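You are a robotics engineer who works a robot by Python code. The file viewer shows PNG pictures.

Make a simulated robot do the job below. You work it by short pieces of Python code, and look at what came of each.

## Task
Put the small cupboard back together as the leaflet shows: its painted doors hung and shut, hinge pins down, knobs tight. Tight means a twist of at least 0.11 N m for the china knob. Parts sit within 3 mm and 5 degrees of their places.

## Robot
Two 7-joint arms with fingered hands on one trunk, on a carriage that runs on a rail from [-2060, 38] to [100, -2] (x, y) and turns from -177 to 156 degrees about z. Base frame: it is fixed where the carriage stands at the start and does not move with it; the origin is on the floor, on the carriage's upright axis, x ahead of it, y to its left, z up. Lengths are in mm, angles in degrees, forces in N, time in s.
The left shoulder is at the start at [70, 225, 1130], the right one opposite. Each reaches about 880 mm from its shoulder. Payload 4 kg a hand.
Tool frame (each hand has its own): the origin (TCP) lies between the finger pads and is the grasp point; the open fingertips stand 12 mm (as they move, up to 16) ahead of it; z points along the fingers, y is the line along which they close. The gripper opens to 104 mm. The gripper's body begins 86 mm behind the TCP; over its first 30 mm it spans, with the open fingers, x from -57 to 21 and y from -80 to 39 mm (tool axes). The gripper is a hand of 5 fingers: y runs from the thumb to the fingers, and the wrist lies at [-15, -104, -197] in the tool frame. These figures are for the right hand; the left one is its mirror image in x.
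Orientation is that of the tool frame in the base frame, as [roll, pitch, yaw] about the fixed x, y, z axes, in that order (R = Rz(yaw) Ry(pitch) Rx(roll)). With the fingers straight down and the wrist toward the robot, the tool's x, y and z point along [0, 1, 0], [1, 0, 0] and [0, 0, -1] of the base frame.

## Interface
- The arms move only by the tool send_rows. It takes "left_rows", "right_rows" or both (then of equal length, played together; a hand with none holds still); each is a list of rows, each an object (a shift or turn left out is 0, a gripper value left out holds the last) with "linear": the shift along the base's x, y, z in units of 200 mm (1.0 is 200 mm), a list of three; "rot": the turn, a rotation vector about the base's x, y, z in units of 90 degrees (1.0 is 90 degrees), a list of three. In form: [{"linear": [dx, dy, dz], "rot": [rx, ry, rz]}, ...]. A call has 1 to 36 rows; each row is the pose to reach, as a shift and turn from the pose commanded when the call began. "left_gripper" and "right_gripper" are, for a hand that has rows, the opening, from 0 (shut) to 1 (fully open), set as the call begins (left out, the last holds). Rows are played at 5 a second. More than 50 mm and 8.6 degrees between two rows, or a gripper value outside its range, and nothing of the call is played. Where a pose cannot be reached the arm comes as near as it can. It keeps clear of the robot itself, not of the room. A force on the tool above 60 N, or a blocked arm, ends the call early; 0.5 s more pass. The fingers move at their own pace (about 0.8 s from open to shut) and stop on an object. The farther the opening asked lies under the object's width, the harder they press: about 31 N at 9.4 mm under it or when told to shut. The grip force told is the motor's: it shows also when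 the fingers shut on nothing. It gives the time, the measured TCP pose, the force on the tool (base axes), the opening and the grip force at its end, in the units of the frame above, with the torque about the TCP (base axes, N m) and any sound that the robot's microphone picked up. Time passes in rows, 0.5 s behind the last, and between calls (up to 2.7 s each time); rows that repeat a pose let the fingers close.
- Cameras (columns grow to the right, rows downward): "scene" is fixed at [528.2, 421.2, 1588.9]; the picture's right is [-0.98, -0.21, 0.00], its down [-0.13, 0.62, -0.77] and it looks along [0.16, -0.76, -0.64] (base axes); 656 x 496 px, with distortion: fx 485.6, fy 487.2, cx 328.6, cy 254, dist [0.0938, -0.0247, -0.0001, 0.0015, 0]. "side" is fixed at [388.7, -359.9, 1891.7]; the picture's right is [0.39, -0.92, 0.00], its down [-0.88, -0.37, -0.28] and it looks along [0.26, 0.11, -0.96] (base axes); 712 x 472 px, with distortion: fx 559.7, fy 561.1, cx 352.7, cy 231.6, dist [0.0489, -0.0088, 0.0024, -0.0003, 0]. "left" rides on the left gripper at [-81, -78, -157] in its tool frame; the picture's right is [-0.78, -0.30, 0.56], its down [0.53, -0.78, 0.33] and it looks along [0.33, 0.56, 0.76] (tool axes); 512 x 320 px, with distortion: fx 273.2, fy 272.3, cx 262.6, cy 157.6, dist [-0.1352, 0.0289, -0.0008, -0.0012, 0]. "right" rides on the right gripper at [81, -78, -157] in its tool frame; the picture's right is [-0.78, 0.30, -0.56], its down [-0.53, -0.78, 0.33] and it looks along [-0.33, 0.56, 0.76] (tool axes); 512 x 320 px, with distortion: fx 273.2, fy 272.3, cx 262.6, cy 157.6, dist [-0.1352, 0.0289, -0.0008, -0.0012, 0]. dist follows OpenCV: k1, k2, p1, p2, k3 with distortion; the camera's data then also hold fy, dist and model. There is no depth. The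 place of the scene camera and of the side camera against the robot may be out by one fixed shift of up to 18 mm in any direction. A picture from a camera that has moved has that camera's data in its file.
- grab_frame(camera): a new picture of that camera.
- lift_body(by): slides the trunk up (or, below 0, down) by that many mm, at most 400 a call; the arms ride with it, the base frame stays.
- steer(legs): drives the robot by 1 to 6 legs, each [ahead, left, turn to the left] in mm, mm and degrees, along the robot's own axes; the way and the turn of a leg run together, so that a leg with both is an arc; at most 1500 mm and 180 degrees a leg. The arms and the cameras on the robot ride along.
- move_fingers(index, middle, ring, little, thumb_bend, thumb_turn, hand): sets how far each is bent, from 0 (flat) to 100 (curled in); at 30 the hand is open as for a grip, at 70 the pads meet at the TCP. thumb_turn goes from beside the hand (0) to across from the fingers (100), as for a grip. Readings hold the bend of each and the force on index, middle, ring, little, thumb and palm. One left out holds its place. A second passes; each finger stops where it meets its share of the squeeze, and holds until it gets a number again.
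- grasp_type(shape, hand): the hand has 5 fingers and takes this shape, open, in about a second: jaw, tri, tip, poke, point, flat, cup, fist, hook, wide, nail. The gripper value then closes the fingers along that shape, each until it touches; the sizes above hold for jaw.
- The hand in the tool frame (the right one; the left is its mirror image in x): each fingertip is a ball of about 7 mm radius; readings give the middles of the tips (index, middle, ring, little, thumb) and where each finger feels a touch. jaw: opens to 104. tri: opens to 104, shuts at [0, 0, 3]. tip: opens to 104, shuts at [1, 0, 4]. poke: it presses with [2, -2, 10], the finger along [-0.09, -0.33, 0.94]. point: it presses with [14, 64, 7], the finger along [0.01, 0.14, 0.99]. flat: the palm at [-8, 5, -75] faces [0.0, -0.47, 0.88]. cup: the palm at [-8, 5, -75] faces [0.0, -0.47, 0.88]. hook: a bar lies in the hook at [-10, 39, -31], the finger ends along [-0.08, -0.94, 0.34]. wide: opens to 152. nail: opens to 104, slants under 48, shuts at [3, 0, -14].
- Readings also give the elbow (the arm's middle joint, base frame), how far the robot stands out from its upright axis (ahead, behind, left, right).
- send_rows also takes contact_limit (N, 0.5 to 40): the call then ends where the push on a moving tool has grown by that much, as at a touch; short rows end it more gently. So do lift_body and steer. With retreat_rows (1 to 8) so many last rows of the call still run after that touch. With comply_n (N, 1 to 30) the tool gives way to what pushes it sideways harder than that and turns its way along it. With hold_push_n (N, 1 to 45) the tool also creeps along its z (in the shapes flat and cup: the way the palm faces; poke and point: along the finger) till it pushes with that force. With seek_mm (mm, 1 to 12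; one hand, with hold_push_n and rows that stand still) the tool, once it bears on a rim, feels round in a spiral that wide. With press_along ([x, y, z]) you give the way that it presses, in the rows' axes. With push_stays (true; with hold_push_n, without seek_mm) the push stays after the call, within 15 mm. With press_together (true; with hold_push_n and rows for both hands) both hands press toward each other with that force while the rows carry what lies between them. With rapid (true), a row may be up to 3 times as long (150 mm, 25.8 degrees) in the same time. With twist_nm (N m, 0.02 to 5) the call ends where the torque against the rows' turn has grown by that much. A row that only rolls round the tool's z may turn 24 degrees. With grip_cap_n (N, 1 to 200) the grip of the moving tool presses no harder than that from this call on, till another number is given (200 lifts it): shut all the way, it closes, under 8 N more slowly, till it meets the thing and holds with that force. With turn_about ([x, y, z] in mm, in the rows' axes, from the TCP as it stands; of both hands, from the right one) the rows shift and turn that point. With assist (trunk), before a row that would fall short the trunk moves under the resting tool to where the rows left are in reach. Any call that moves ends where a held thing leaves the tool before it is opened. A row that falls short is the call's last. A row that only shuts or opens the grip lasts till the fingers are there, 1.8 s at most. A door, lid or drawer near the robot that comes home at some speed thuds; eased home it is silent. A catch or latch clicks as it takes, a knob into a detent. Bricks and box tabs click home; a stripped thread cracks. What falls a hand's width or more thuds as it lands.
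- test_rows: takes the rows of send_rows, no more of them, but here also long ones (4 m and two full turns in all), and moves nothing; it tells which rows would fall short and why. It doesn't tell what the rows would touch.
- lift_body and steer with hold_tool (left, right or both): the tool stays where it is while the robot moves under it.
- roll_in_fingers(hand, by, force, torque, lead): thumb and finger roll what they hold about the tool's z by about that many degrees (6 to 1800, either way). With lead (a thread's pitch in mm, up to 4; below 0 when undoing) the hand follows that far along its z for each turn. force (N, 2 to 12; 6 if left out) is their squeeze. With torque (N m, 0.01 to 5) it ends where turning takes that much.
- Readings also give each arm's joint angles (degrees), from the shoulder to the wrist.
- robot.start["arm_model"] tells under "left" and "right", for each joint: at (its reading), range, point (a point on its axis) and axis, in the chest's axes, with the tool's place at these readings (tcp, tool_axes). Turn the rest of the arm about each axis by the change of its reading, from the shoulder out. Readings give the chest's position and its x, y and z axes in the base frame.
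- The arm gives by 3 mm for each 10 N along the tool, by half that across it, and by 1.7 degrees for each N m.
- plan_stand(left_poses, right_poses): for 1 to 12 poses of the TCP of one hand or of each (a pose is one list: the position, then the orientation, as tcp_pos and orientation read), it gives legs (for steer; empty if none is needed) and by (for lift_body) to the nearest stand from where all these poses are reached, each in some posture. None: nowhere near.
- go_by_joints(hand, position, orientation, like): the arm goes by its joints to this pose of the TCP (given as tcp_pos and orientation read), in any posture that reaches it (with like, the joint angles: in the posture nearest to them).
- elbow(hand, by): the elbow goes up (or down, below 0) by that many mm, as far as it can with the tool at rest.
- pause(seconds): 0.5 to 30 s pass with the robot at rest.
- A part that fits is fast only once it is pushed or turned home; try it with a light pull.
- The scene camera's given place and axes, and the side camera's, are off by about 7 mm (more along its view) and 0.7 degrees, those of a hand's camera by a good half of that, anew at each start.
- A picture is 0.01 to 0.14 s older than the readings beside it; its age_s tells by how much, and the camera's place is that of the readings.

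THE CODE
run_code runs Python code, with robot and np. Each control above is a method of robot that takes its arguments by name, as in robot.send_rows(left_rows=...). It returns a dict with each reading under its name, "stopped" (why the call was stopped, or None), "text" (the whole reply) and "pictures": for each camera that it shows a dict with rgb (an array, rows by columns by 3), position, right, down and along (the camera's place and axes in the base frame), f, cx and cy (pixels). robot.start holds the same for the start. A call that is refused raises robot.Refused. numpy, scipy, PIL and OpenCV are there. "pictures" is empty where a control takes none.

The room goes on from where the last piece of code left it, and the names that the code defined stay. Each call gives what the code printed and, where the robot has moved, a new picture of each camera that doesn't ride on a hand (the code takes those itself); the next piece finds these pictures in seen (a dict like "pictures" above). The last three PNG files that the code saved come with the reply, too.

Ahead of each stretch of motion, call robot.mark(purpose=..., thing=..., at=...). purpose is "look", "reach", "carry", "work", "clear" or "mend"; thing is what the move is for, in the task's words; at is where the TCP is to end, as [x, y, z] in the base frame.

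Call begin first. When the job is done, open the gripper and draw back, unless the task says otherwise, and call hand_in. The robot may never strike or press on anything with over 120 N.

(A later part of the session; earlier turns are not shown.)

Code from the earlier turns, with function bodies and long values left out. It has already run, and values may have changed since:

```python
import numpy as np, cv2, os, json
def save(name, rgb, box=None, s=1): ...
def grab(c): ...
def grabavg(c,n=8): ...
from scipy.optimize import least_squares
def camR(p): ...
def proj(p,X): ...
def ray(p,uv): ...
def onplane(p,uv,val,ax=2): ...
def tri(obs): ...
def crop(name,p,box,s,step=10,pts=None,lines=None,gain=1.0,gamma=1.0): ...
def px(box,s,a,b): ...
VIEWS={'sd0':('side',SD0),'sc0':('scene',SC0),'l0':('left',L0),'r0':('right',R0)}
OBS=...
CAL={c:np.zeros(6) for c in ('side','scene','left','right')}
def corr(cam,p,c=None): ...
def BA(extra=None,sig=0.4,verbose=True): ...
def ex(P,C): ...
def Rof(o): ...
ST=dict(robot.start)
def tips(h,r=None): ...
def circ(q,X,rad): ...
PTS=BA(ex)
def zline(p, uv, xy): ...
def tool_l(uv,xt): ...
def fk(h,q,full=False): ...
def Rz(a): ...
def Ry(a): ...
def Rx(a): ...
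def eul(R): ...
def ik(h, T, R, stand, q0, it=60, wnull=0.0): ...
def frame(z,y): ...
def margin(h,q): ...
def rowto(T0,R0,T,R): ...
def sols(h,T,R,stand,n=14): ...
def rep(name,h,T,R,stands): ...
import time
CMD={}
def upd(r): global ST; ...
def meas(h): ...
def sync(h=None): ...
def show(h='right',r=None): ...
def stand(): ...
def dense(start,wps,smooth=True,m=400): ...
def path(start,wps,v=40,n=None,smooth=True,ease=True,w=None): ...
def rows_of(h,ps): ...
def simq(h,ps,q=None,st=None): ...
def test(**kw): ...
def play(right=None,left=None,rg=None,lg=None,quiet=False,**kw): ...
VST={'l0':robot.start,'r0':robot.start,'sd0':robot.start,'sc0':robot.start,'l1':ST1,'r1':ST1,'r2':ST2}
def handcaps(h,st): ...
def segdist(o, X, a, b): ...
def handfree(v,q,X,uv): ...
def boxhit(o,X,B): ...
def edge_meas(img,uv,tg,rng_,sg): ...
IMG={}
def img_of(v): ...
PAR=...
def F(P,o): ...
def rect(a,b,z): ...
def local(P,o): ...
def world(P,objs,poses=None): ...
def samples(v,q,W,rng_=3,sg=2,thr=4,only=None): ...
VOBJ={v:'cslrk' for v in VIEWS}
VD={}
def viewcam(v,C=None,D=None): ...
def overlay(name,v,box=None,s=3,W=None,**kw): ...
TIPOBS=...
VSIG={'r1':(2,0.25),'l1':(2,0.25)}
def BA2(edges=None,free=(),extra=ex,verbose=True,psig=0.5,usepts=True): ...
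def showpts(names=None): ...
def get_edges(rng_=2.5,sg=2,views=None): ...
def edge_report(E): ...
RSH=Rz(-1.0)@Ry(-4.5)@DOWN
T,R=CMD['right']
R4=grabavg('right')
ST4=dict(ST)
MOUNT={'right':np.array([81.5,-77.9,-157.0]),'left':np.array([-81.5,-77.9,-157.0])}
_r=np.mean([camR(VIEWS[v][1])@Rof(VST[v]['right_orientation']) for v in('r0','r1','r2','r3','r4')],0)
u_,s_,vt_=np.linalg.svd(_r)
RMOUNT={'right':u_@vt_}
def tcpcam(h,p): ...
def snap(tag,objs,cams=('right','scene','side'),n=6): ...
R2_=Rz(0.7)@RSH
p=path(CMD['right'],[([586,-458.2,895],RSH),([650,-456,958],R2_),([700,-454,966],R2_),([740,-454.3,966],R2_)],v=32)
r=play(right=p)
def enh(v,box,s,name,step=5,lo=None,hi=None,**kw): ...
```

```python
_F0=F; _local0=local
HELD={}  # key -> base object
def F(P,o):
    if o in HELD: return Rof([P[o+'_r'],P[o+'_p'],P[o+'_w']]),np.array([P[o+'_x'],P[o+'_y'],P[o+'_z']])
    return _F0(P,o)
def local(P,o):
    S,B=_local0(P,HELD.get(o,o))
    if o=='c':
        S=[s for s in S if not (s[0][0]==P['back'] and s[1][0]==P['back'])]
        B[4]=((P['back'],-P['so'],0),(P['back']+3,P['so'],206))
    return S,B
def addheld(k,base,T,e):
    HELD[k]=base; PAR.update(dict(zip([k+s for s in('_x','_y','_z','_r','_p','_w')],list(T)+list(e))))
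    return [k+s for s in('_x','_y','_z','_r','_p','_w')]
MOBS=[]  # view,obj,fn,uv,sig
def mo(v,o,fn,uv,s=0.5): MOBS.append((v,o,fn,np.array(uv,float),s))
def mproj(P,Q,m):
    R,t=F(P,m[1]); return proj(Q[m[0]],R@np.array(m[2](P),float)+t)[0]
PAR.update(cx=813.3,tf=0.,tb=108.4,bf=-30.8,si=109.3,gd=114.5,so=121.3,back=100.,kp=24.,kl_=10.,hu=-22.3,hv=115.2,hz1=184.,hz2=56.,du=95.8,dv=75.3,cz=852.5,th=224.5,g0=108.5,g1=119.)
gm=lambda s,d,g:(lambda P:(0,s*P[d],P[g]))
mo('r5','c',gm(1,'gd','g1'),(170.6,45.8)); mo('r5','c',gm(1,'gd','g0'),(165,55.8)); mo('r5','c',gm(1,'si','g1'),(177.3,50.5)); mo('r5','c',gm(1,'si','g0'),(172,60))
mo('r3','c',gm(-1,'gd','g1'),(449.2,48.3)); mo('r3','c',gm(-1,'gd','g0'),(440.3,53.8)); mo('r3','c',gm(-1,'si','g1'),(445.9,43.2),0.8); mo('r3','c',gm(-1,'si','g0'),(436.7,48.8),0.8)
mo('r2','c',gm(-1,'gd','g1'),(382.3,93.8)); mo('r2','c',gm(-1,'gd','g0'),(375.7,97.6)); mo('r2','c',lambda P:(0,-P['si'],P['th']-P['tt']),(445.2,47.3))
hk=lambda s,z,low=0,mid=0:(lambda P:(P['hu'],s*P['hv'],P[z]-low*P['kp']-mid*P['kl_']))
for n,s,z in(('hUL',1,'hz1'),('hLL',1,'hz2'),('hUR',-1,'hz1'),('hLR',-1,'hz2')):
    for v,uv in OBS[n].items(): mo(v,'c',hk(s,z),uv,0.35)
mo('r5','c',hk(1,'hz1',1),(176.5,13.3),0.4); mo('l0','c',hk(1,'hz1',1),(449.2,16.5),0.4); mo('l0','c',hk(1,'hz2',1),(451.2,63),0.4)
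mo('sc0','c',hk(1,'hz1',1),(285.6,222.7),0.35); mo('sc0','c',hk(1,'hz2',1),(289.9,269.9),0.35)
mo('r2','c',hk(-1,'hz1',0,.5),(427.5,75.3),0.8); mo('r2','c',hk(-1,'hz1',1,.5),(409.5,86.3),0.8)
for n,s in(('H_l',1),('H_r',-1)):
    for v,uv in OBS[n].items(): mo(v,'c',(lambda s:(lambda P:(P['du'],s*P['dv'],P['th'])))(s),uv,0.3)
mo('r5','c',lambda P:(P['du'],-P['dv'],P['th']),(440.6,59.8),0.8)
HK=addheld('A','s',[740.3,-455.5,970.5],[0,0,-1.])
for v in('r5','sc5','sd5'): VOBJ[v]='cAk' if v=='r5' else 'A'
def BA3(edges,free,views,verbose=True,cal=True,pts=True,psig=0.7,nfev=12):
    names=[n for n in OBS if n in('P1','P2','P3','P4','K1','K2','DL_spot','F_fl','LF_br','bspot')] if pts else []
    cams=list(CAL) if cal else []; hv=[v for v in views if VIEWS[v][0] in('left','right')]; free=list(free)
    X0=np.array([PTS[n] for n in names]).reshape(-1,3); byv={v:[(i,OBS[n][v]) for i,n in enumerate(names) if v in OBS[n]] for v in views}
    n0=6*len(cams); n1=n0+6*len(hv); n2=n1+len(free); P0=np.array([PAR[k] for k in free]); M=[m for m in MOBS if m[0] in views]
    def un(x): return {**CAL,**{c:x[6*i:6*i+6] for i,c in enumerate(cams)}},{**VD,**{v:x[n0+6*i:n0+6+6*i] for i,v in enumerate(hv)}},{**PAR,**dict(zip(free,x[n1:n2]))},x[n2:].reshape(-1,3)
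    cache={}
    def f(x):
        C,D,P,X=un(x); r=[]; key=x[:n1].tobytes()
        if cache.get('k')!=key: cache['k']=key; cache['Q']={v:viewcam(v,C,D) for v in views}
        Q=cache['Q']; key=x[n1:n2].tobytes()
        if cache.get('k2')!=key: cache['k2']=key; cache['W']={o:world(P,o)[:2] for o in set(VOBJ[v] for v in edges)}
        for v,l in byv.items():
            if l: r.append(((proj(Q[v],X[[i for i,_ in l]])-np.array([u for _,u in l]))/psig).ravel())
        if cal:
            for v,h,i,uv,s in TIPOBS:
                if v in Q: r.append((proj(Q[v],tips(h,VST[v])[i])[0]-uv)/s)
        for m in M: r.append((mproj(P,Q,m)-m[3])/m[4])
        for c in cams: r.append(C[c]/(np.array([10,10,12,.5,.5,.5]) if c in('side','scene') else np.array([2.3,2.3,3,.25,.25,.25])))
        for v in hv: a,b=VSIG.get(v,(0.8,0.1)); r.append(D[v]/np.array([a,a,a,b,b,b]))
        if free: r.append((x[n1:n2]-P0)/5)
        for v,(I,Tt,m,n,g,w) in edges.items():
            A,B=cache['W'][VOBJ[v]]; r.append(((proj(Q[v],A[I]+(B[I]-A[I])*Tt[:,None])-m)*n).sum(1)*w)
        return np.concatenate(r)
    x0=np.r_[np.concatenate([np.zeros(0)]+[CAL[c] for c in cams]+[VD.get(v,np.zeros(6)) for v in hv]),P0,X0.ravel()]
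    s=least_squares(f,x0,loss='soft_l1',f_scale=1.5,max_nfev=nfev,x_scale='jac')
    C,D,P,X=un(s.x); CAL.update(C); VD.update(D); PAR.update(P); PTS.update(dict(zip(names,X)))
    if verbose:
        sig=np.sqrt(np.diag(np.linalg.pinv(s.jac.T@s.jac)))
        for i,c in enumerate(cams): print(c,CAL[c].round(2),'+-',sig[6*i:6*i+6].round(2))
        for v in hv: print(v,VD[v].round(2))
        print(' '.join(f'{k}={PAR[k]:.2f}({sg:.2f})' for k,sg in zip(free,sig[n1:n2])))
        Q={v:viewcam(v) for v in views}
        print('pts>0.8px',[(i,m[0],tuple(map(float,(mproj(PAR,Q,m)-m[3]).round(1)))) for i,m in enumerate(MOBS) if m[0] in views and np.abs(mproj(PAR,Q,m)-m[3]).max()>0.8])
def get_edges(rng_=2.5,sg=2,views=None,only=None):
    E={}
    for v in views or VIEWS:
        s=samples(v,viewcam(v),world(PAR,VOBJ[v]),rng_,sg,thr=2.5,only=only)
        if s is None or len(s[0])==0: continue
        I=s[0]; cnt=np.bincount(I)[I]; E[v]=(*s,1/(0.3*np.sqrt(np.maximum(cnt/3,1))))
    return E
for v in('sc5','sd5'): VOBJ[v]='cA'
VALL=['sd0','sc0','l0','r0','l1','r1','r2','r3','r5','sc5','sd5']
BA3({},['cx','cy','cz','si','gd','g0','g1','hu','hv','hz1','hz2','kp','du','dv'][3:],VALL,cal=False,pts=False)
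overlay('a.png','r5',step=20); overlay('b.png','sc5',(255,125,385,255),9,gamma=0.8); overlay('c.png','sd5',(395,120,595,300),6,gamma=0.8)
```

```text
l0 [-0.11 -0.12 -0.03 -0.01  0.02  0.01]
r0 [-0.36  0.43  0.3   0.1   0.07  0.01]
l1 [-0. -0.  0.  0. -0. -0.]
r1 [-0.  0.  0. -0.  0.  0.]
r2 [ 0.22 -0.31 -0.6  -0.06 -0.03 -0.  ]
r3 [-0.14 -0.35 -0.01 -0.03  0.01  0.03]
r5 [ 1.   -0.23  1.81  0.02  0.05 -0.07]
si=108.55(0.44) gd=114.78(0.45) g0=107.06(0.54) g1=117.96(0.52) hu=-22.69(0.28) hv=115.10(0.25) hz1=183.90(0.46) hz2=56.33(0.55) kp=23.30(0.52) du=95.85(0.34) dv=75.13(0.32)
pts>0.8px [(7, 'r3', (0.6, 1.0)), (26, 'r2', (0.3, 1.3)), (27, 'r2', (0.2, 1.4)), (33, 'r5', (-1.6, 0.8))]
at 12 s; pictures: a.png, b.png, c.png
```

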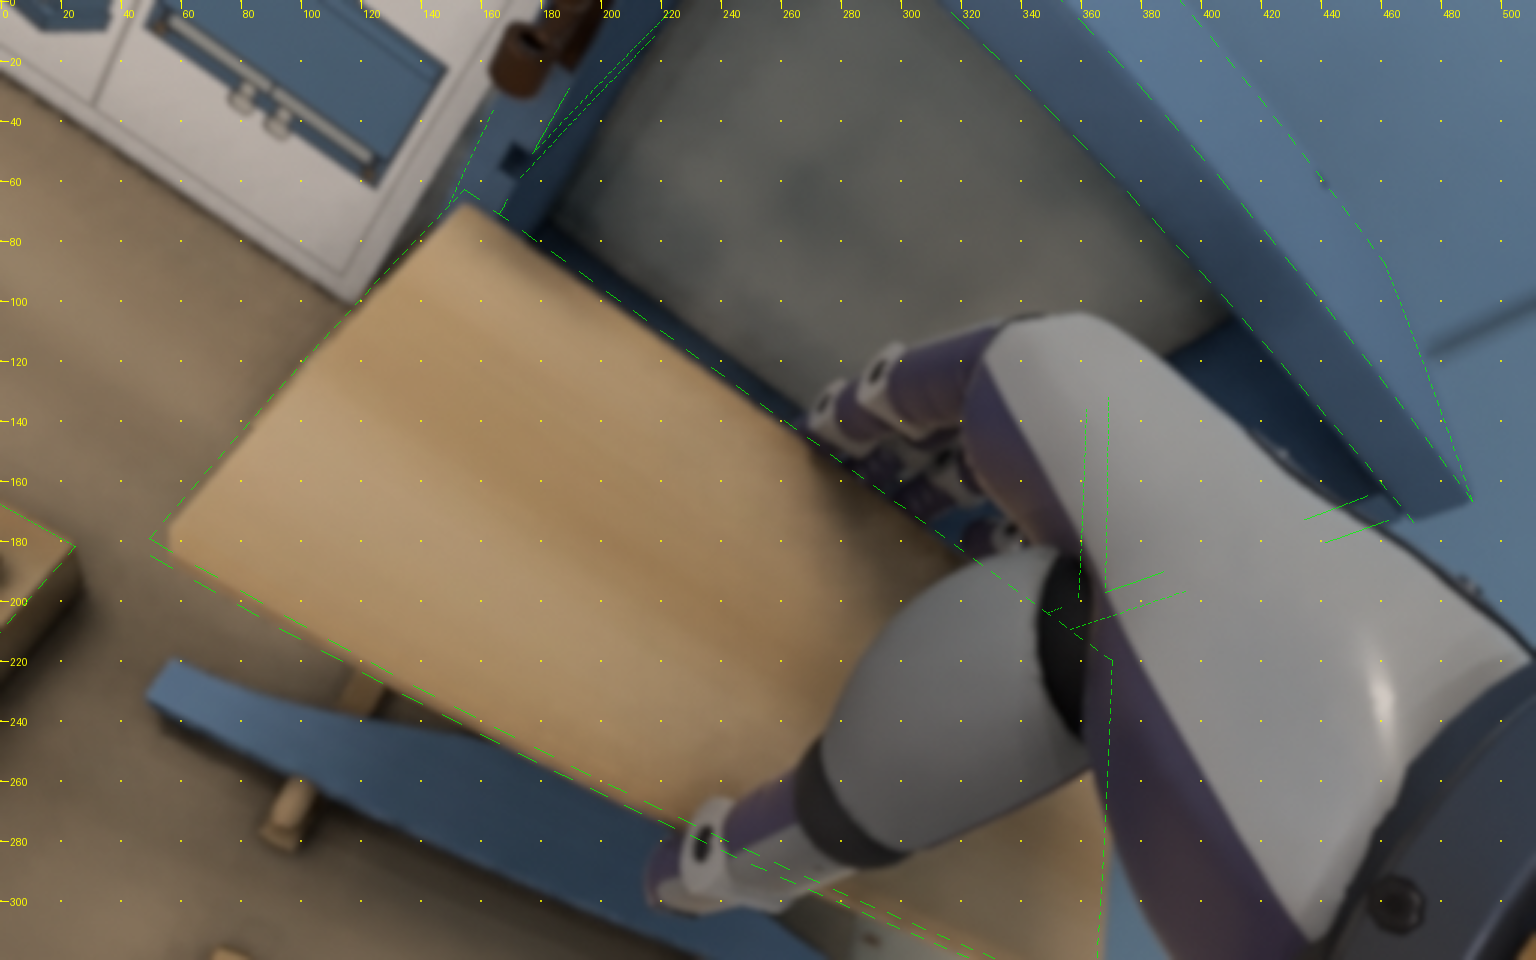

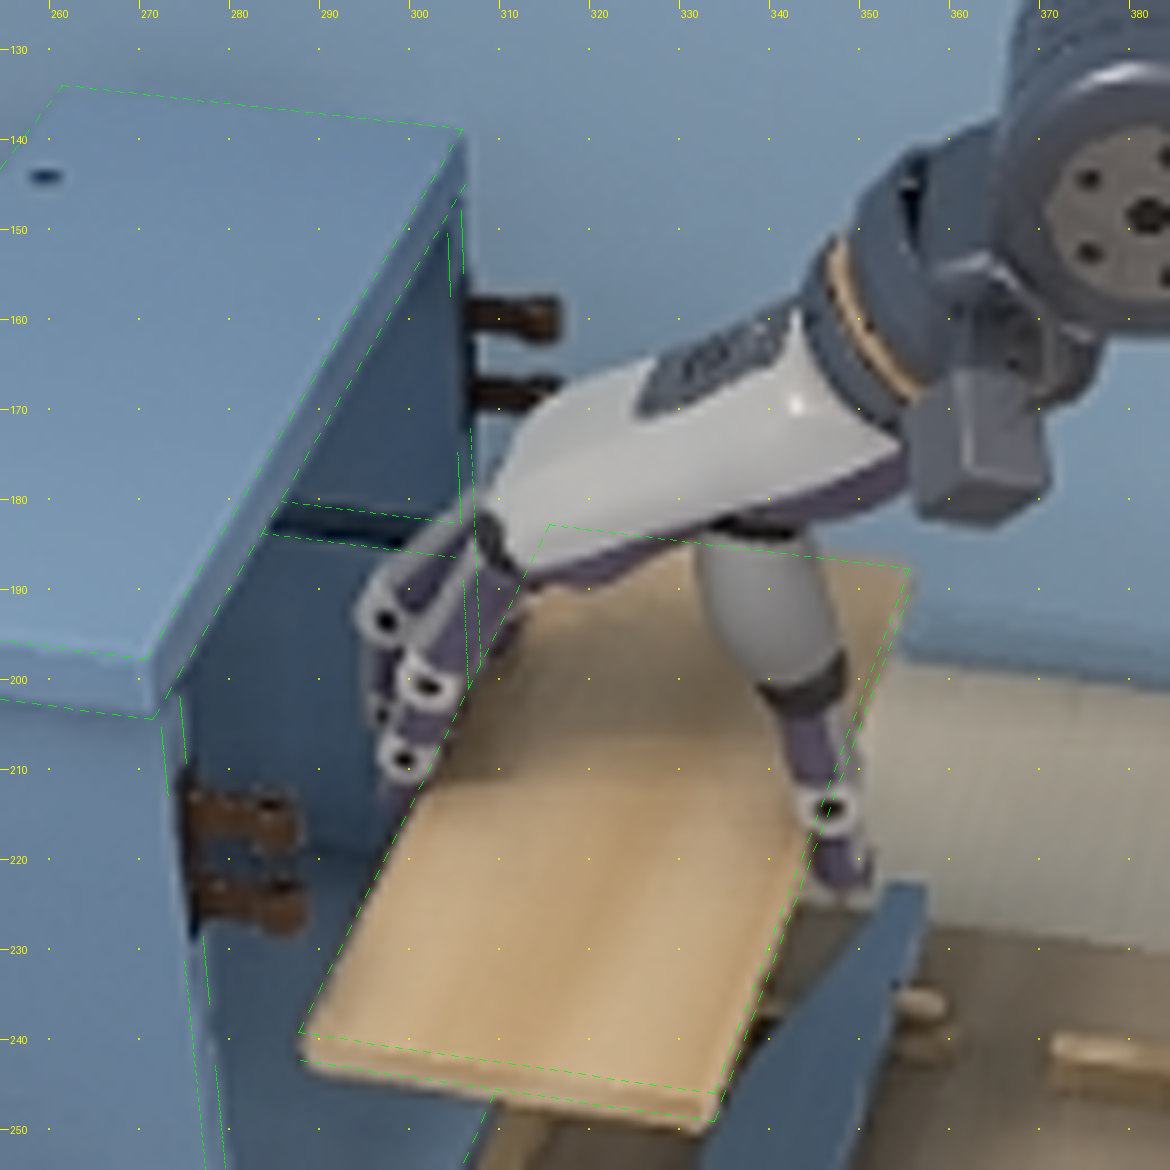

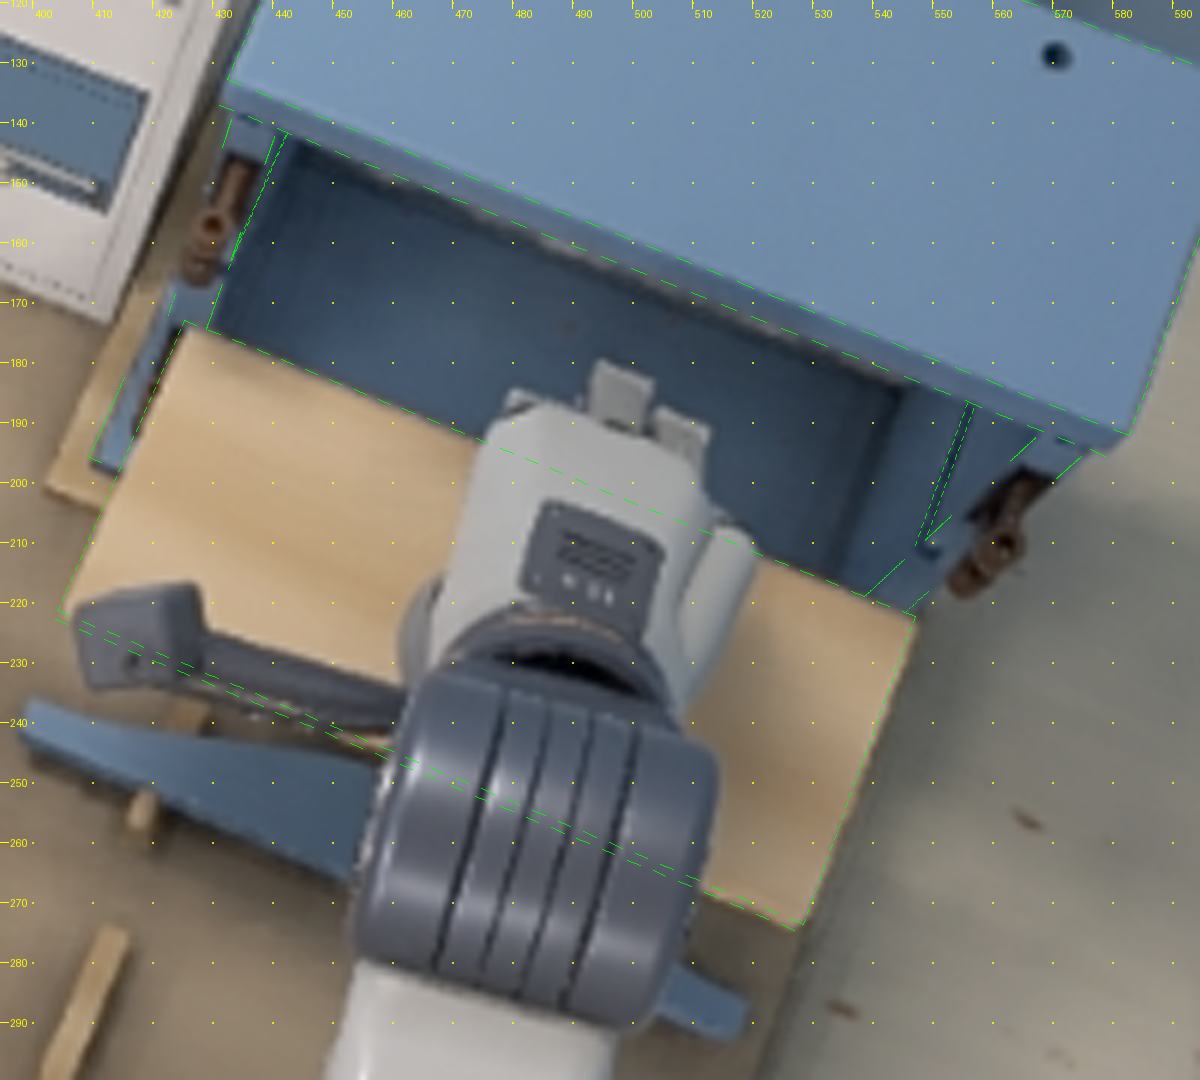

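```python
_local1=local
def local(P,o):
    S,B=_local1(P,o)
    if HELD.get(o,o)=='s': S=[(a,b,1-k) for a,b,k in S]
    if o=='c': S=[s for i,s in enumerate(S)]
    return S,B
PAR.update(A_z=969.,A_r=-1.,st=9.,sw=113.2,sd=49.3)
for it in range(3):
    E=get_edges(5 if it==0 else 2.5,4 if it==0 else 2,['r5','sc5','sd5'],only='A'); BA3(E,HK,['r5','sc5','sd5'],cal=False,pts=False,verbose=False)
FREE=[k for k in PAR if k not in('kl_','back')]
t0=time.time()
for it in range(2):
    E=get_edges(2,1.5,VALL); BA3(E,FREE,VALL,verbose=it==1)
print(time.time()-t0); edge_report(E)
def incup(o):
    Rc,tc=F(PAR,'c'); R,t=F(PAR,o); return Rc.T@(t-tc),Rc.T@R
t,R=incup('A'); print(t,eul(R))
for s in(1,-1): print('far corner mid',t+R@[PAR['sd'],s*PAR['sw'],-PAR['st']/2],'groove',s*PAR['gd'],(PAR['g0']+PAR['g1'])/2)
overlay('a.png','r5',step=20); overlay('b.png','sc5',(255,125,385,255),9,gamma=0.8); overlay('c.png','sd5',(395,120,595,300),6,gamma=0.8)
```

```text
side [  9.57  -0.73 -10.91   0.29  -0.06   0.13] +- [1.77 1.91 1.42 0.11 0.09 0.11]
scene [ 2.01 -8.79  0.55  0.4   0.91  0.16] +- [1.23 0.92 1.56 0.05 0.09 0.1 ]
left [-0.37 -3.48 -0.91 -0.45 -0.47 -0.39] +- [1.06 1.19 1.25 0.16 0.16 0.13]
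right [ 0.83 -0.11  3.43  0.29 -0.21  0.08] +- [0.64 0.6  1.09 0.1  0.08 0.1 ]
l0 [-0.08 -0.4  -0.03 -0.06 -0.05 -0.03]
r0 [-0.58  0.38  0.01 -0.01 -0.01 -0.03]
l1 [ 0.21  0.51 -0.21  0.05 -0.02 -0.08]
r1 [-0.99  0.68  0.7  -0.11 -0.06 -0.09]
r2 [-0.43  0.7  -0.81 -0.21 -0.02 -0.05]
r3 [ 0.54 -1.   -0.26  0.08 -0.13  0.12]
r5 [ 0.82 -0.33  1.79  0.2   0.16  0.01]
cx=810.91(1.06) cy=-456.77(0.63) cz=853.52(1.01) cyaw=-0.90(0.12) tw=125.51(0.26) tf=1.38(0.35) tb=109.74(0.39) th=223.43(0.51) tt=15.94(0.13) so=121.40(0.25) si=107.78(0.23) bf=-29.25(0.35) bw=128.74(0.29) g0=107.33(0.38) g1=118.22(0.39) gd=113.63(0.34) hu=-20.61(0.32) hv=114.59(0.27) hz1=182.60(0.58) hz2=55.12(0.60) du=97.48(0.46) dv=75.00(0.33) sx=585.95(0.86) sy=-460.59(0.65) sz=858.14(1.01) syaw=-0.84(0.13) sw=113.46(0.24) sd=48.90(0.15) st=7.55(0.57) lx=654.07(0.78) ly=10.63(0.73) lyaw=-0.94(0.14) rx=651.61(0.73) ry=-133.62(0.59) ryaw=-0.91(0.14) dz=859.24(0.98) dh=100.29(0.20) dw=54.19(0.12) dt=11.79(0.32) kx=633.71(0.73) ky=-291.20(0.54) kz=869.29(0.94) kyaw=-0.75(0.14) kl=75.95(0.16) kw=14.11(0.06) kp=23.19(0.45) A_x=739.99(0.98) A_y=-455.85(0.63) A_z=968.65(1.08) A_r=-1.10(0.37) A_p=-0.82(0.44) A_w=-1.46(0.19)
pts>0.8px [(7, 'r3', (0.6, 0.9)), (8, 'r2', (0.5, -1.0)), (27, 'r2', (0.2, 0.9))]
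53.74456000328064
sd0 437 med 0.12 [('c3', 32, -1.0), ('c11', 1, 0.6), ('c15', 2, 0.5), ('c20', 1, -1.4)]
sc0 440 med 0.12 [('c4', 13, 0.4), ('c6', 12, -0.6), ('c15', 1, -0.4), ('c19', 1, 0.4)]
l0 218 med 0.09 [('c5', 3, 0.8)]
r0 336 med 0.15 [('c7', 4, -0.4), ('c9', 8, 0.4), ('c13', 1, -0.9), ('c20', 1, -1.9)]
l1 120 med 0.08 []
r1 264 med 0.18 [('c4', 3, 0.6), ('c5', 3, 0.8), ('c9', 11, -0.4), ('s31', 16, -0.5)]
r2 329 med 0.11 [('c5', 5, -0.5), ('c14', 14, 0.9), ('c18', 2, 0.4)]
r3 186 med 0.14 [('k49', 18, -0.4)]
r5 225 med 0.23 [('c13', 4, 0.5), ('c14', 30, -0.4)]
sc5 162 med 0.11 [('c4', 13, 0.4), ('c6', 12, -0.6), ('c14', 9, 0.4)]
sd5 191 med 0.2 [('c11', 1, 0.7), ('c19', 1, -0.6), ('c20', 1, -1.4)]
[-70.92599444  -0.20402623 115.12904192] [-1.09870675 -0.81584578 -0.55328836]
far corner mid [-20.8562338  112.68663662 109.87558861] groove 113.62786371868451 112.77276449778023
far corner mid [ -23.10909085 -114.18477205  114.22639274] groove -113.62786371868451 112.77276449778023
at 12 s; pictures: a.png, b.png, c.png
```

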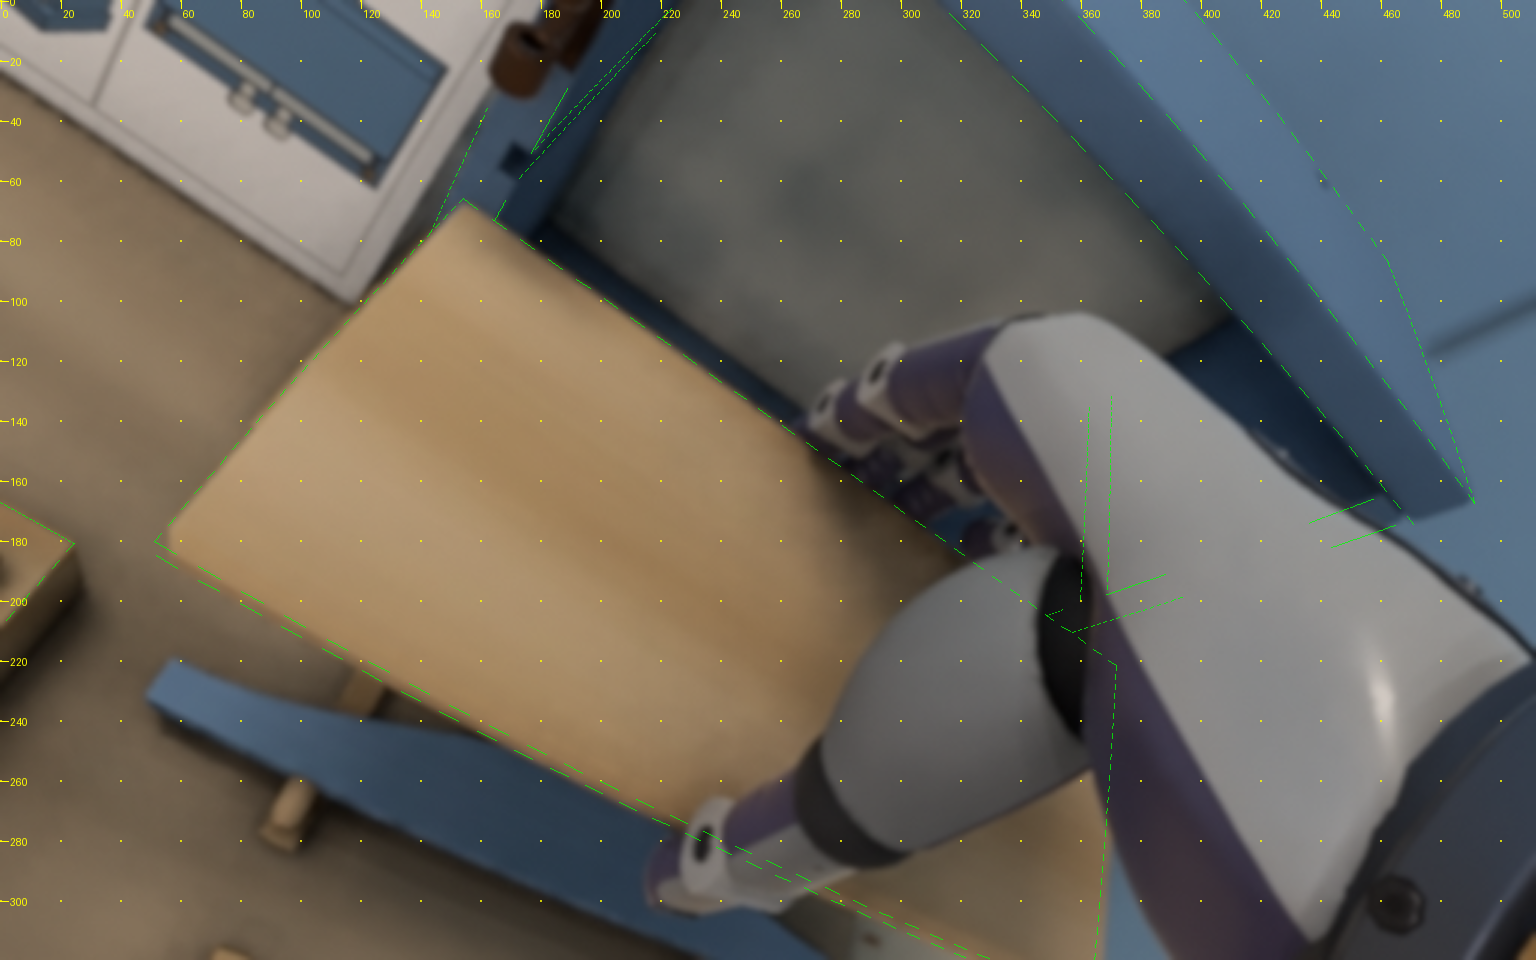

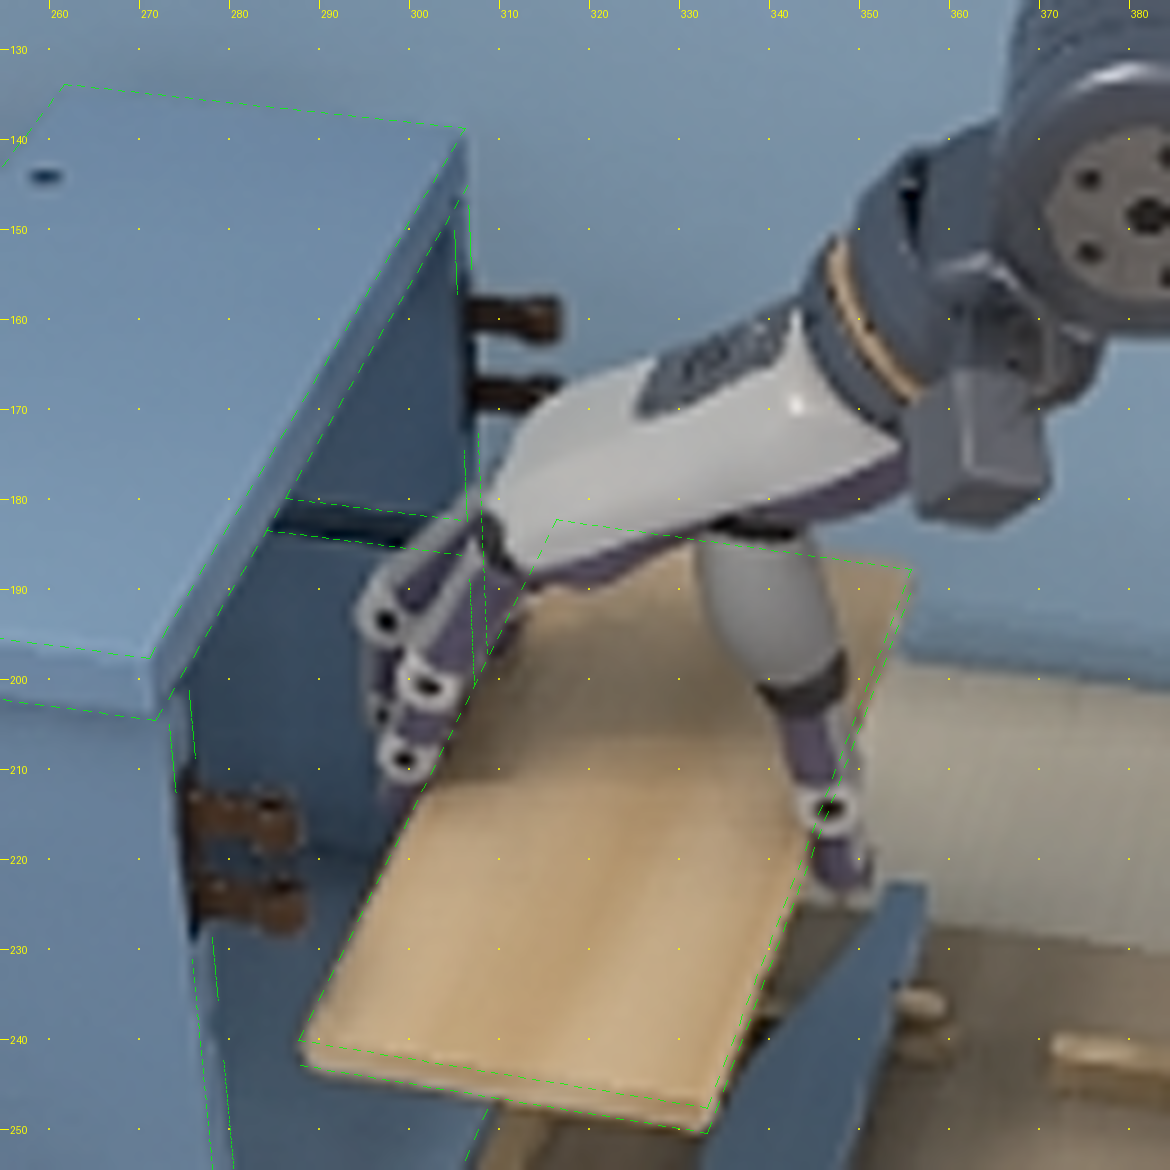

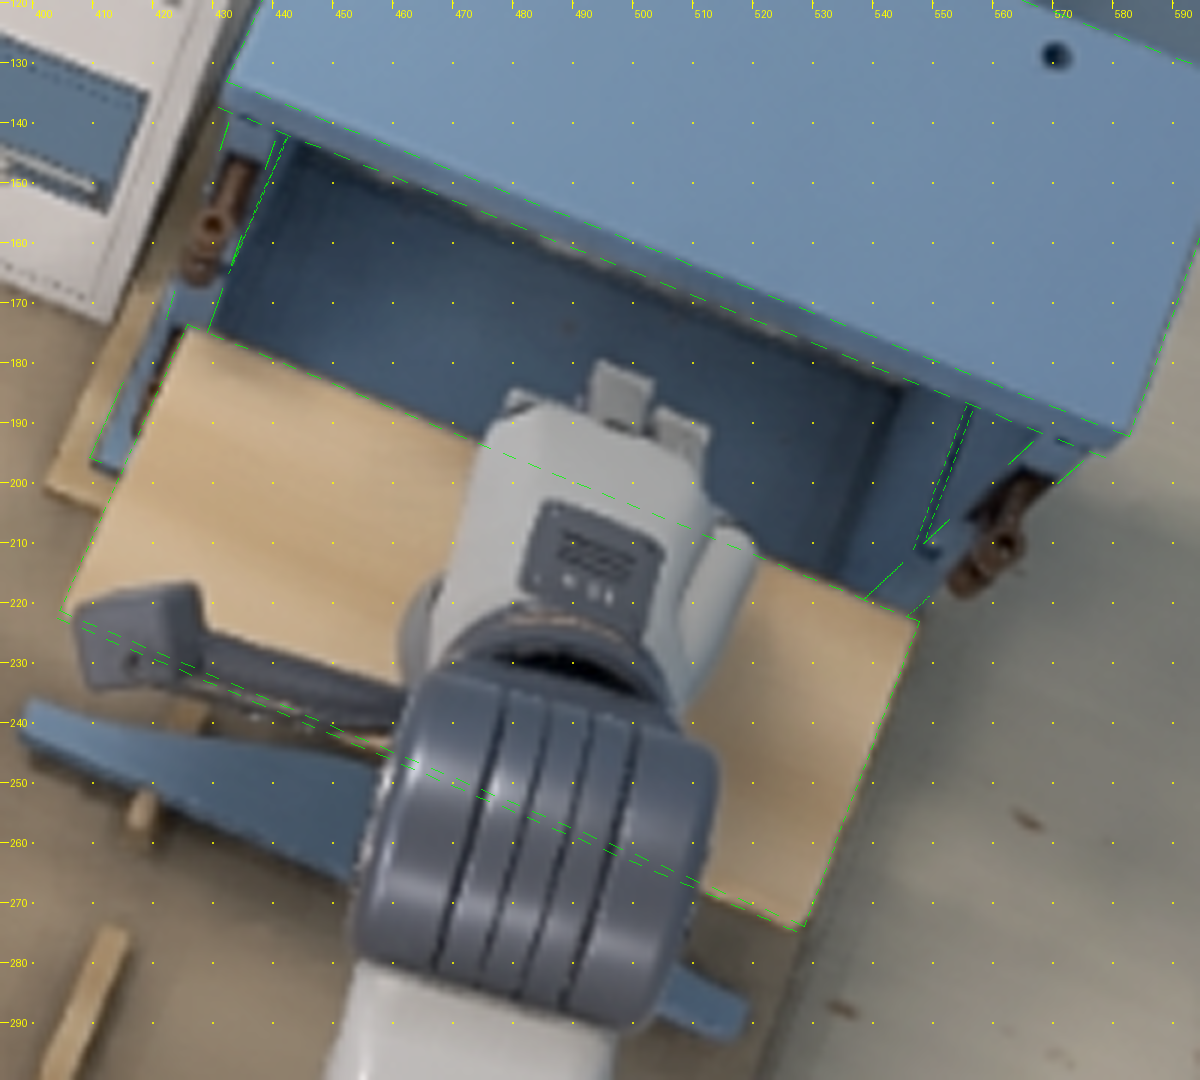

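```python
def rep2(E,only=None):
    for v,(I,Tt,m,n,g,w) in E.items():
        A,B,K,O,_=world(PAR,VOBJ[v]); r=((proj(viewcam(v),A[I]+(B[I]-A[I])*Tt[:,None])-m)*n).sum(1)
        print(v,[(f'{O[i]}{i-np.where(O==O[i])[0][0]}',int((I==i).sum()),float(np.median(r[I==i]).round(2)),float(np.std(r[I==i]).round(2))) for i in np.unique(I) if only is None or O[i] in only])
E=get_edges(6,5,['r5'],only='A'); rep2(E)
E2=get_edges(2,2,['sc5','sd5','r3','r2','sc0','sd0'],only='As'); rep2(E2)
crop('a.png',VIEWS['r5'][1],(40,50,400,320),4,pts=E['r5'][2],step=20)
```

```text
r5 [('A0', 20, 0.0, 0.1), ('A3', 37, -0.06, 0.64), ('A6', 22, 0.14, 1.51)]
sc5 [('A0', 8, -0.03, 0.07), ('A6', 13, -0.19, 0.11), ('A7', 11, 0.08, 0.11)]
sd5 [('A0', 14, 0.1, 0.1), ('A1', 11, -0.02, 0.13), ('A3', 9, -0.11, 0.1)]
r3 [('s0', 35, -0.09, 0.29), ('s3', 45, 0.55, 0.19), ('s6', 24, -0.03, 0.21)]
r2 [('s0', 39, -0.01, 0.11), ('s3', 31, -0.02, 0.06), ('s6', 29, 0.14, 0.21)]
sc0 [('s0', 21, 0.07, 0.18), ('s1', 7, 0.2, 0.1), ('s6', 24, 0.06, 0.1), ('s7', 11, 0.25, 0.06)]
sd0 [('s0', 28, 0.11, 0.14), ('s1', 7, -0.14, 0.05), ('s3', 10, -0.01, 0.08), ('s6', 14, -0.21, 0.17)]
at 12 s; pictures: a.png
```

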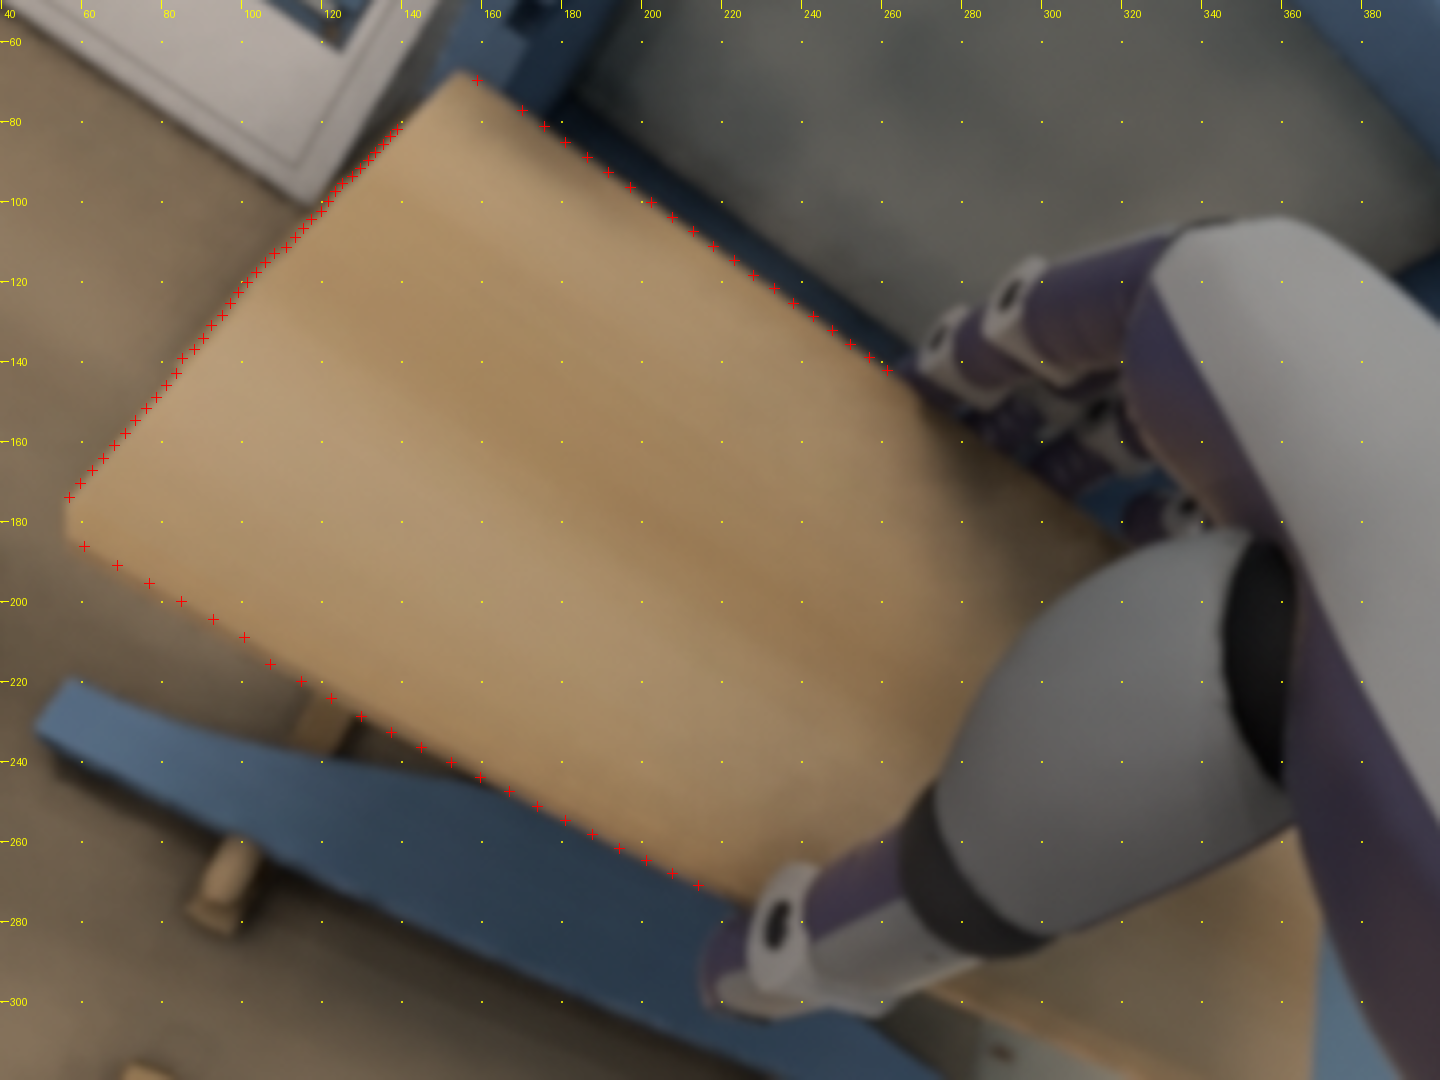

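```python
def cup2w(t,R=np.eye(3)):
    Rc,tc=F(PAR,'c'); return Rc@np.array(t,float)+tc,Rc@R
def moveheld(o,t,R,h='right',base=None):
    Rc_,tc_=F(PAR,o); td,Rd=cup2w(t,R); D=Rd@Rc_.T; T0,R0=base or CMD[h]
    return td+D@(T0-tc_),D@R0
BASE=CMD['right']
tgt=moveheld('A',[-4-49,0,117.0],np.eye(3)); print(tgt[0],eul(tgt[1]),BASE[0],eul(BASE[1]))
robot.mark(purpose='carry',thing='shelf',at=[785,-455,966])
r=play(right=path(CMD['right'],[tgt],n=3))
vs=snap(6,'cB'); td,Rd=cup2w([-53,0,117.0]); HK=addheld('B','s',td,eul(Rd))
def fitheld(o,HK,vs,wide=4,verbose=True):
    for v in vs:
        if VIEWS[v][0] in('left','right'):
            for it in range(2):
                E=get_edges(4 if it==0 else 2,3,[v],only='c')
                BA3(E,[],[v],cal=False,pts=False,verbose=False)
    for it in range(4):
        E=get_edges(wide if it<2 else 2,3 if it<2 else 1.5,vs); BA3(E,HK,vs,cal=False,pts=False,verbose=verbose and it==3)
    if verbose: rep2(E,o)
    return incup(o)
t,R=fitheld('B',HK,vs); print(t,eul(R))
for s in(1,-1): print('far corner top',t+R@[PAR['sd'],s*PAR['sw'],0])
overlay('a.png','r6',(100,20,260,140),8,gamma=0.7); overlay('b.png','sc6',(255,125,385,255),9,gamma=0.8); overlay('c.png','sd6',(395,120,595,300),6,gamma=0.8)
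```

```text
[ 757.87510325 -454.32760799  967.90188448] [176.29349632  -1.11495397  90.25339014] [ 740.  -454.3  966. ] [175.5   0.   89.7]
right t 12.8 stopped: None | tcp [ 759.2 -453.5  968.6] err [1.3 0.8 0.7] [-0.2  0.2 -0.1] | F [0.7, -0.3, -1.7] M [-0.04, -0.03, 0.0] | w 92.6 20.3 [9.6, 10.2, 3.4, 0.0, 23.1, 0.0] 
    q [17.2, 65.7, 14.7, 89.2, 58.7, -79.6, 6.5] elbow [361.2, -488.3, 1006.8] chest z 1129.0
   * right_touch : [[6.2, 48.3, 1.4], [-12.4, 48.8, 3.7], [-27.9, 48.8, 0.0], None, [0.9, -48.5, -7.1]]
   * right joints allow a turn about the tool's z of : [80.0, -90.0]
r6 [ 0.5  -1.02  1.71 -0.01 -0.    0.05]
B_x=758.20(0.26) B_y=-455.89(0.16) B_z=971.77(0.46) B_r=-0.76(0.25) B_p=1.04(0.33) B_w=-1.17(0.15)
pts>0.8px []
r6 [('B0', 20, -0.1, 0.28), ('B3', 37, 0.0, 0.29), ('B6', 16, 0.07, 0.75)]
sc6 [('B0', 3, -0.13, 0.04), ('B1', 1, 0.39, 0.0), ('B6', 14, -0.02, 0.2), ('B7', 11, 0.06, 0.09)]
sd6 [('B0', 17, -0.02, 0.25), ('B1', 5, 0.0, 0.09), ('B3', 8, 0.05, 0.09)]
[-52.71787798   0.04384705 118.25487838] [-0.76148405  1.03756727 -0.26841625]
far corner top [ -3.32472029 113.26582864 115.86177702]
far corner top [  -4.33309565 -113.63620283  118.87710944]
at 13 s; pictures: scene, side, a.png, b.png, c.png
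```

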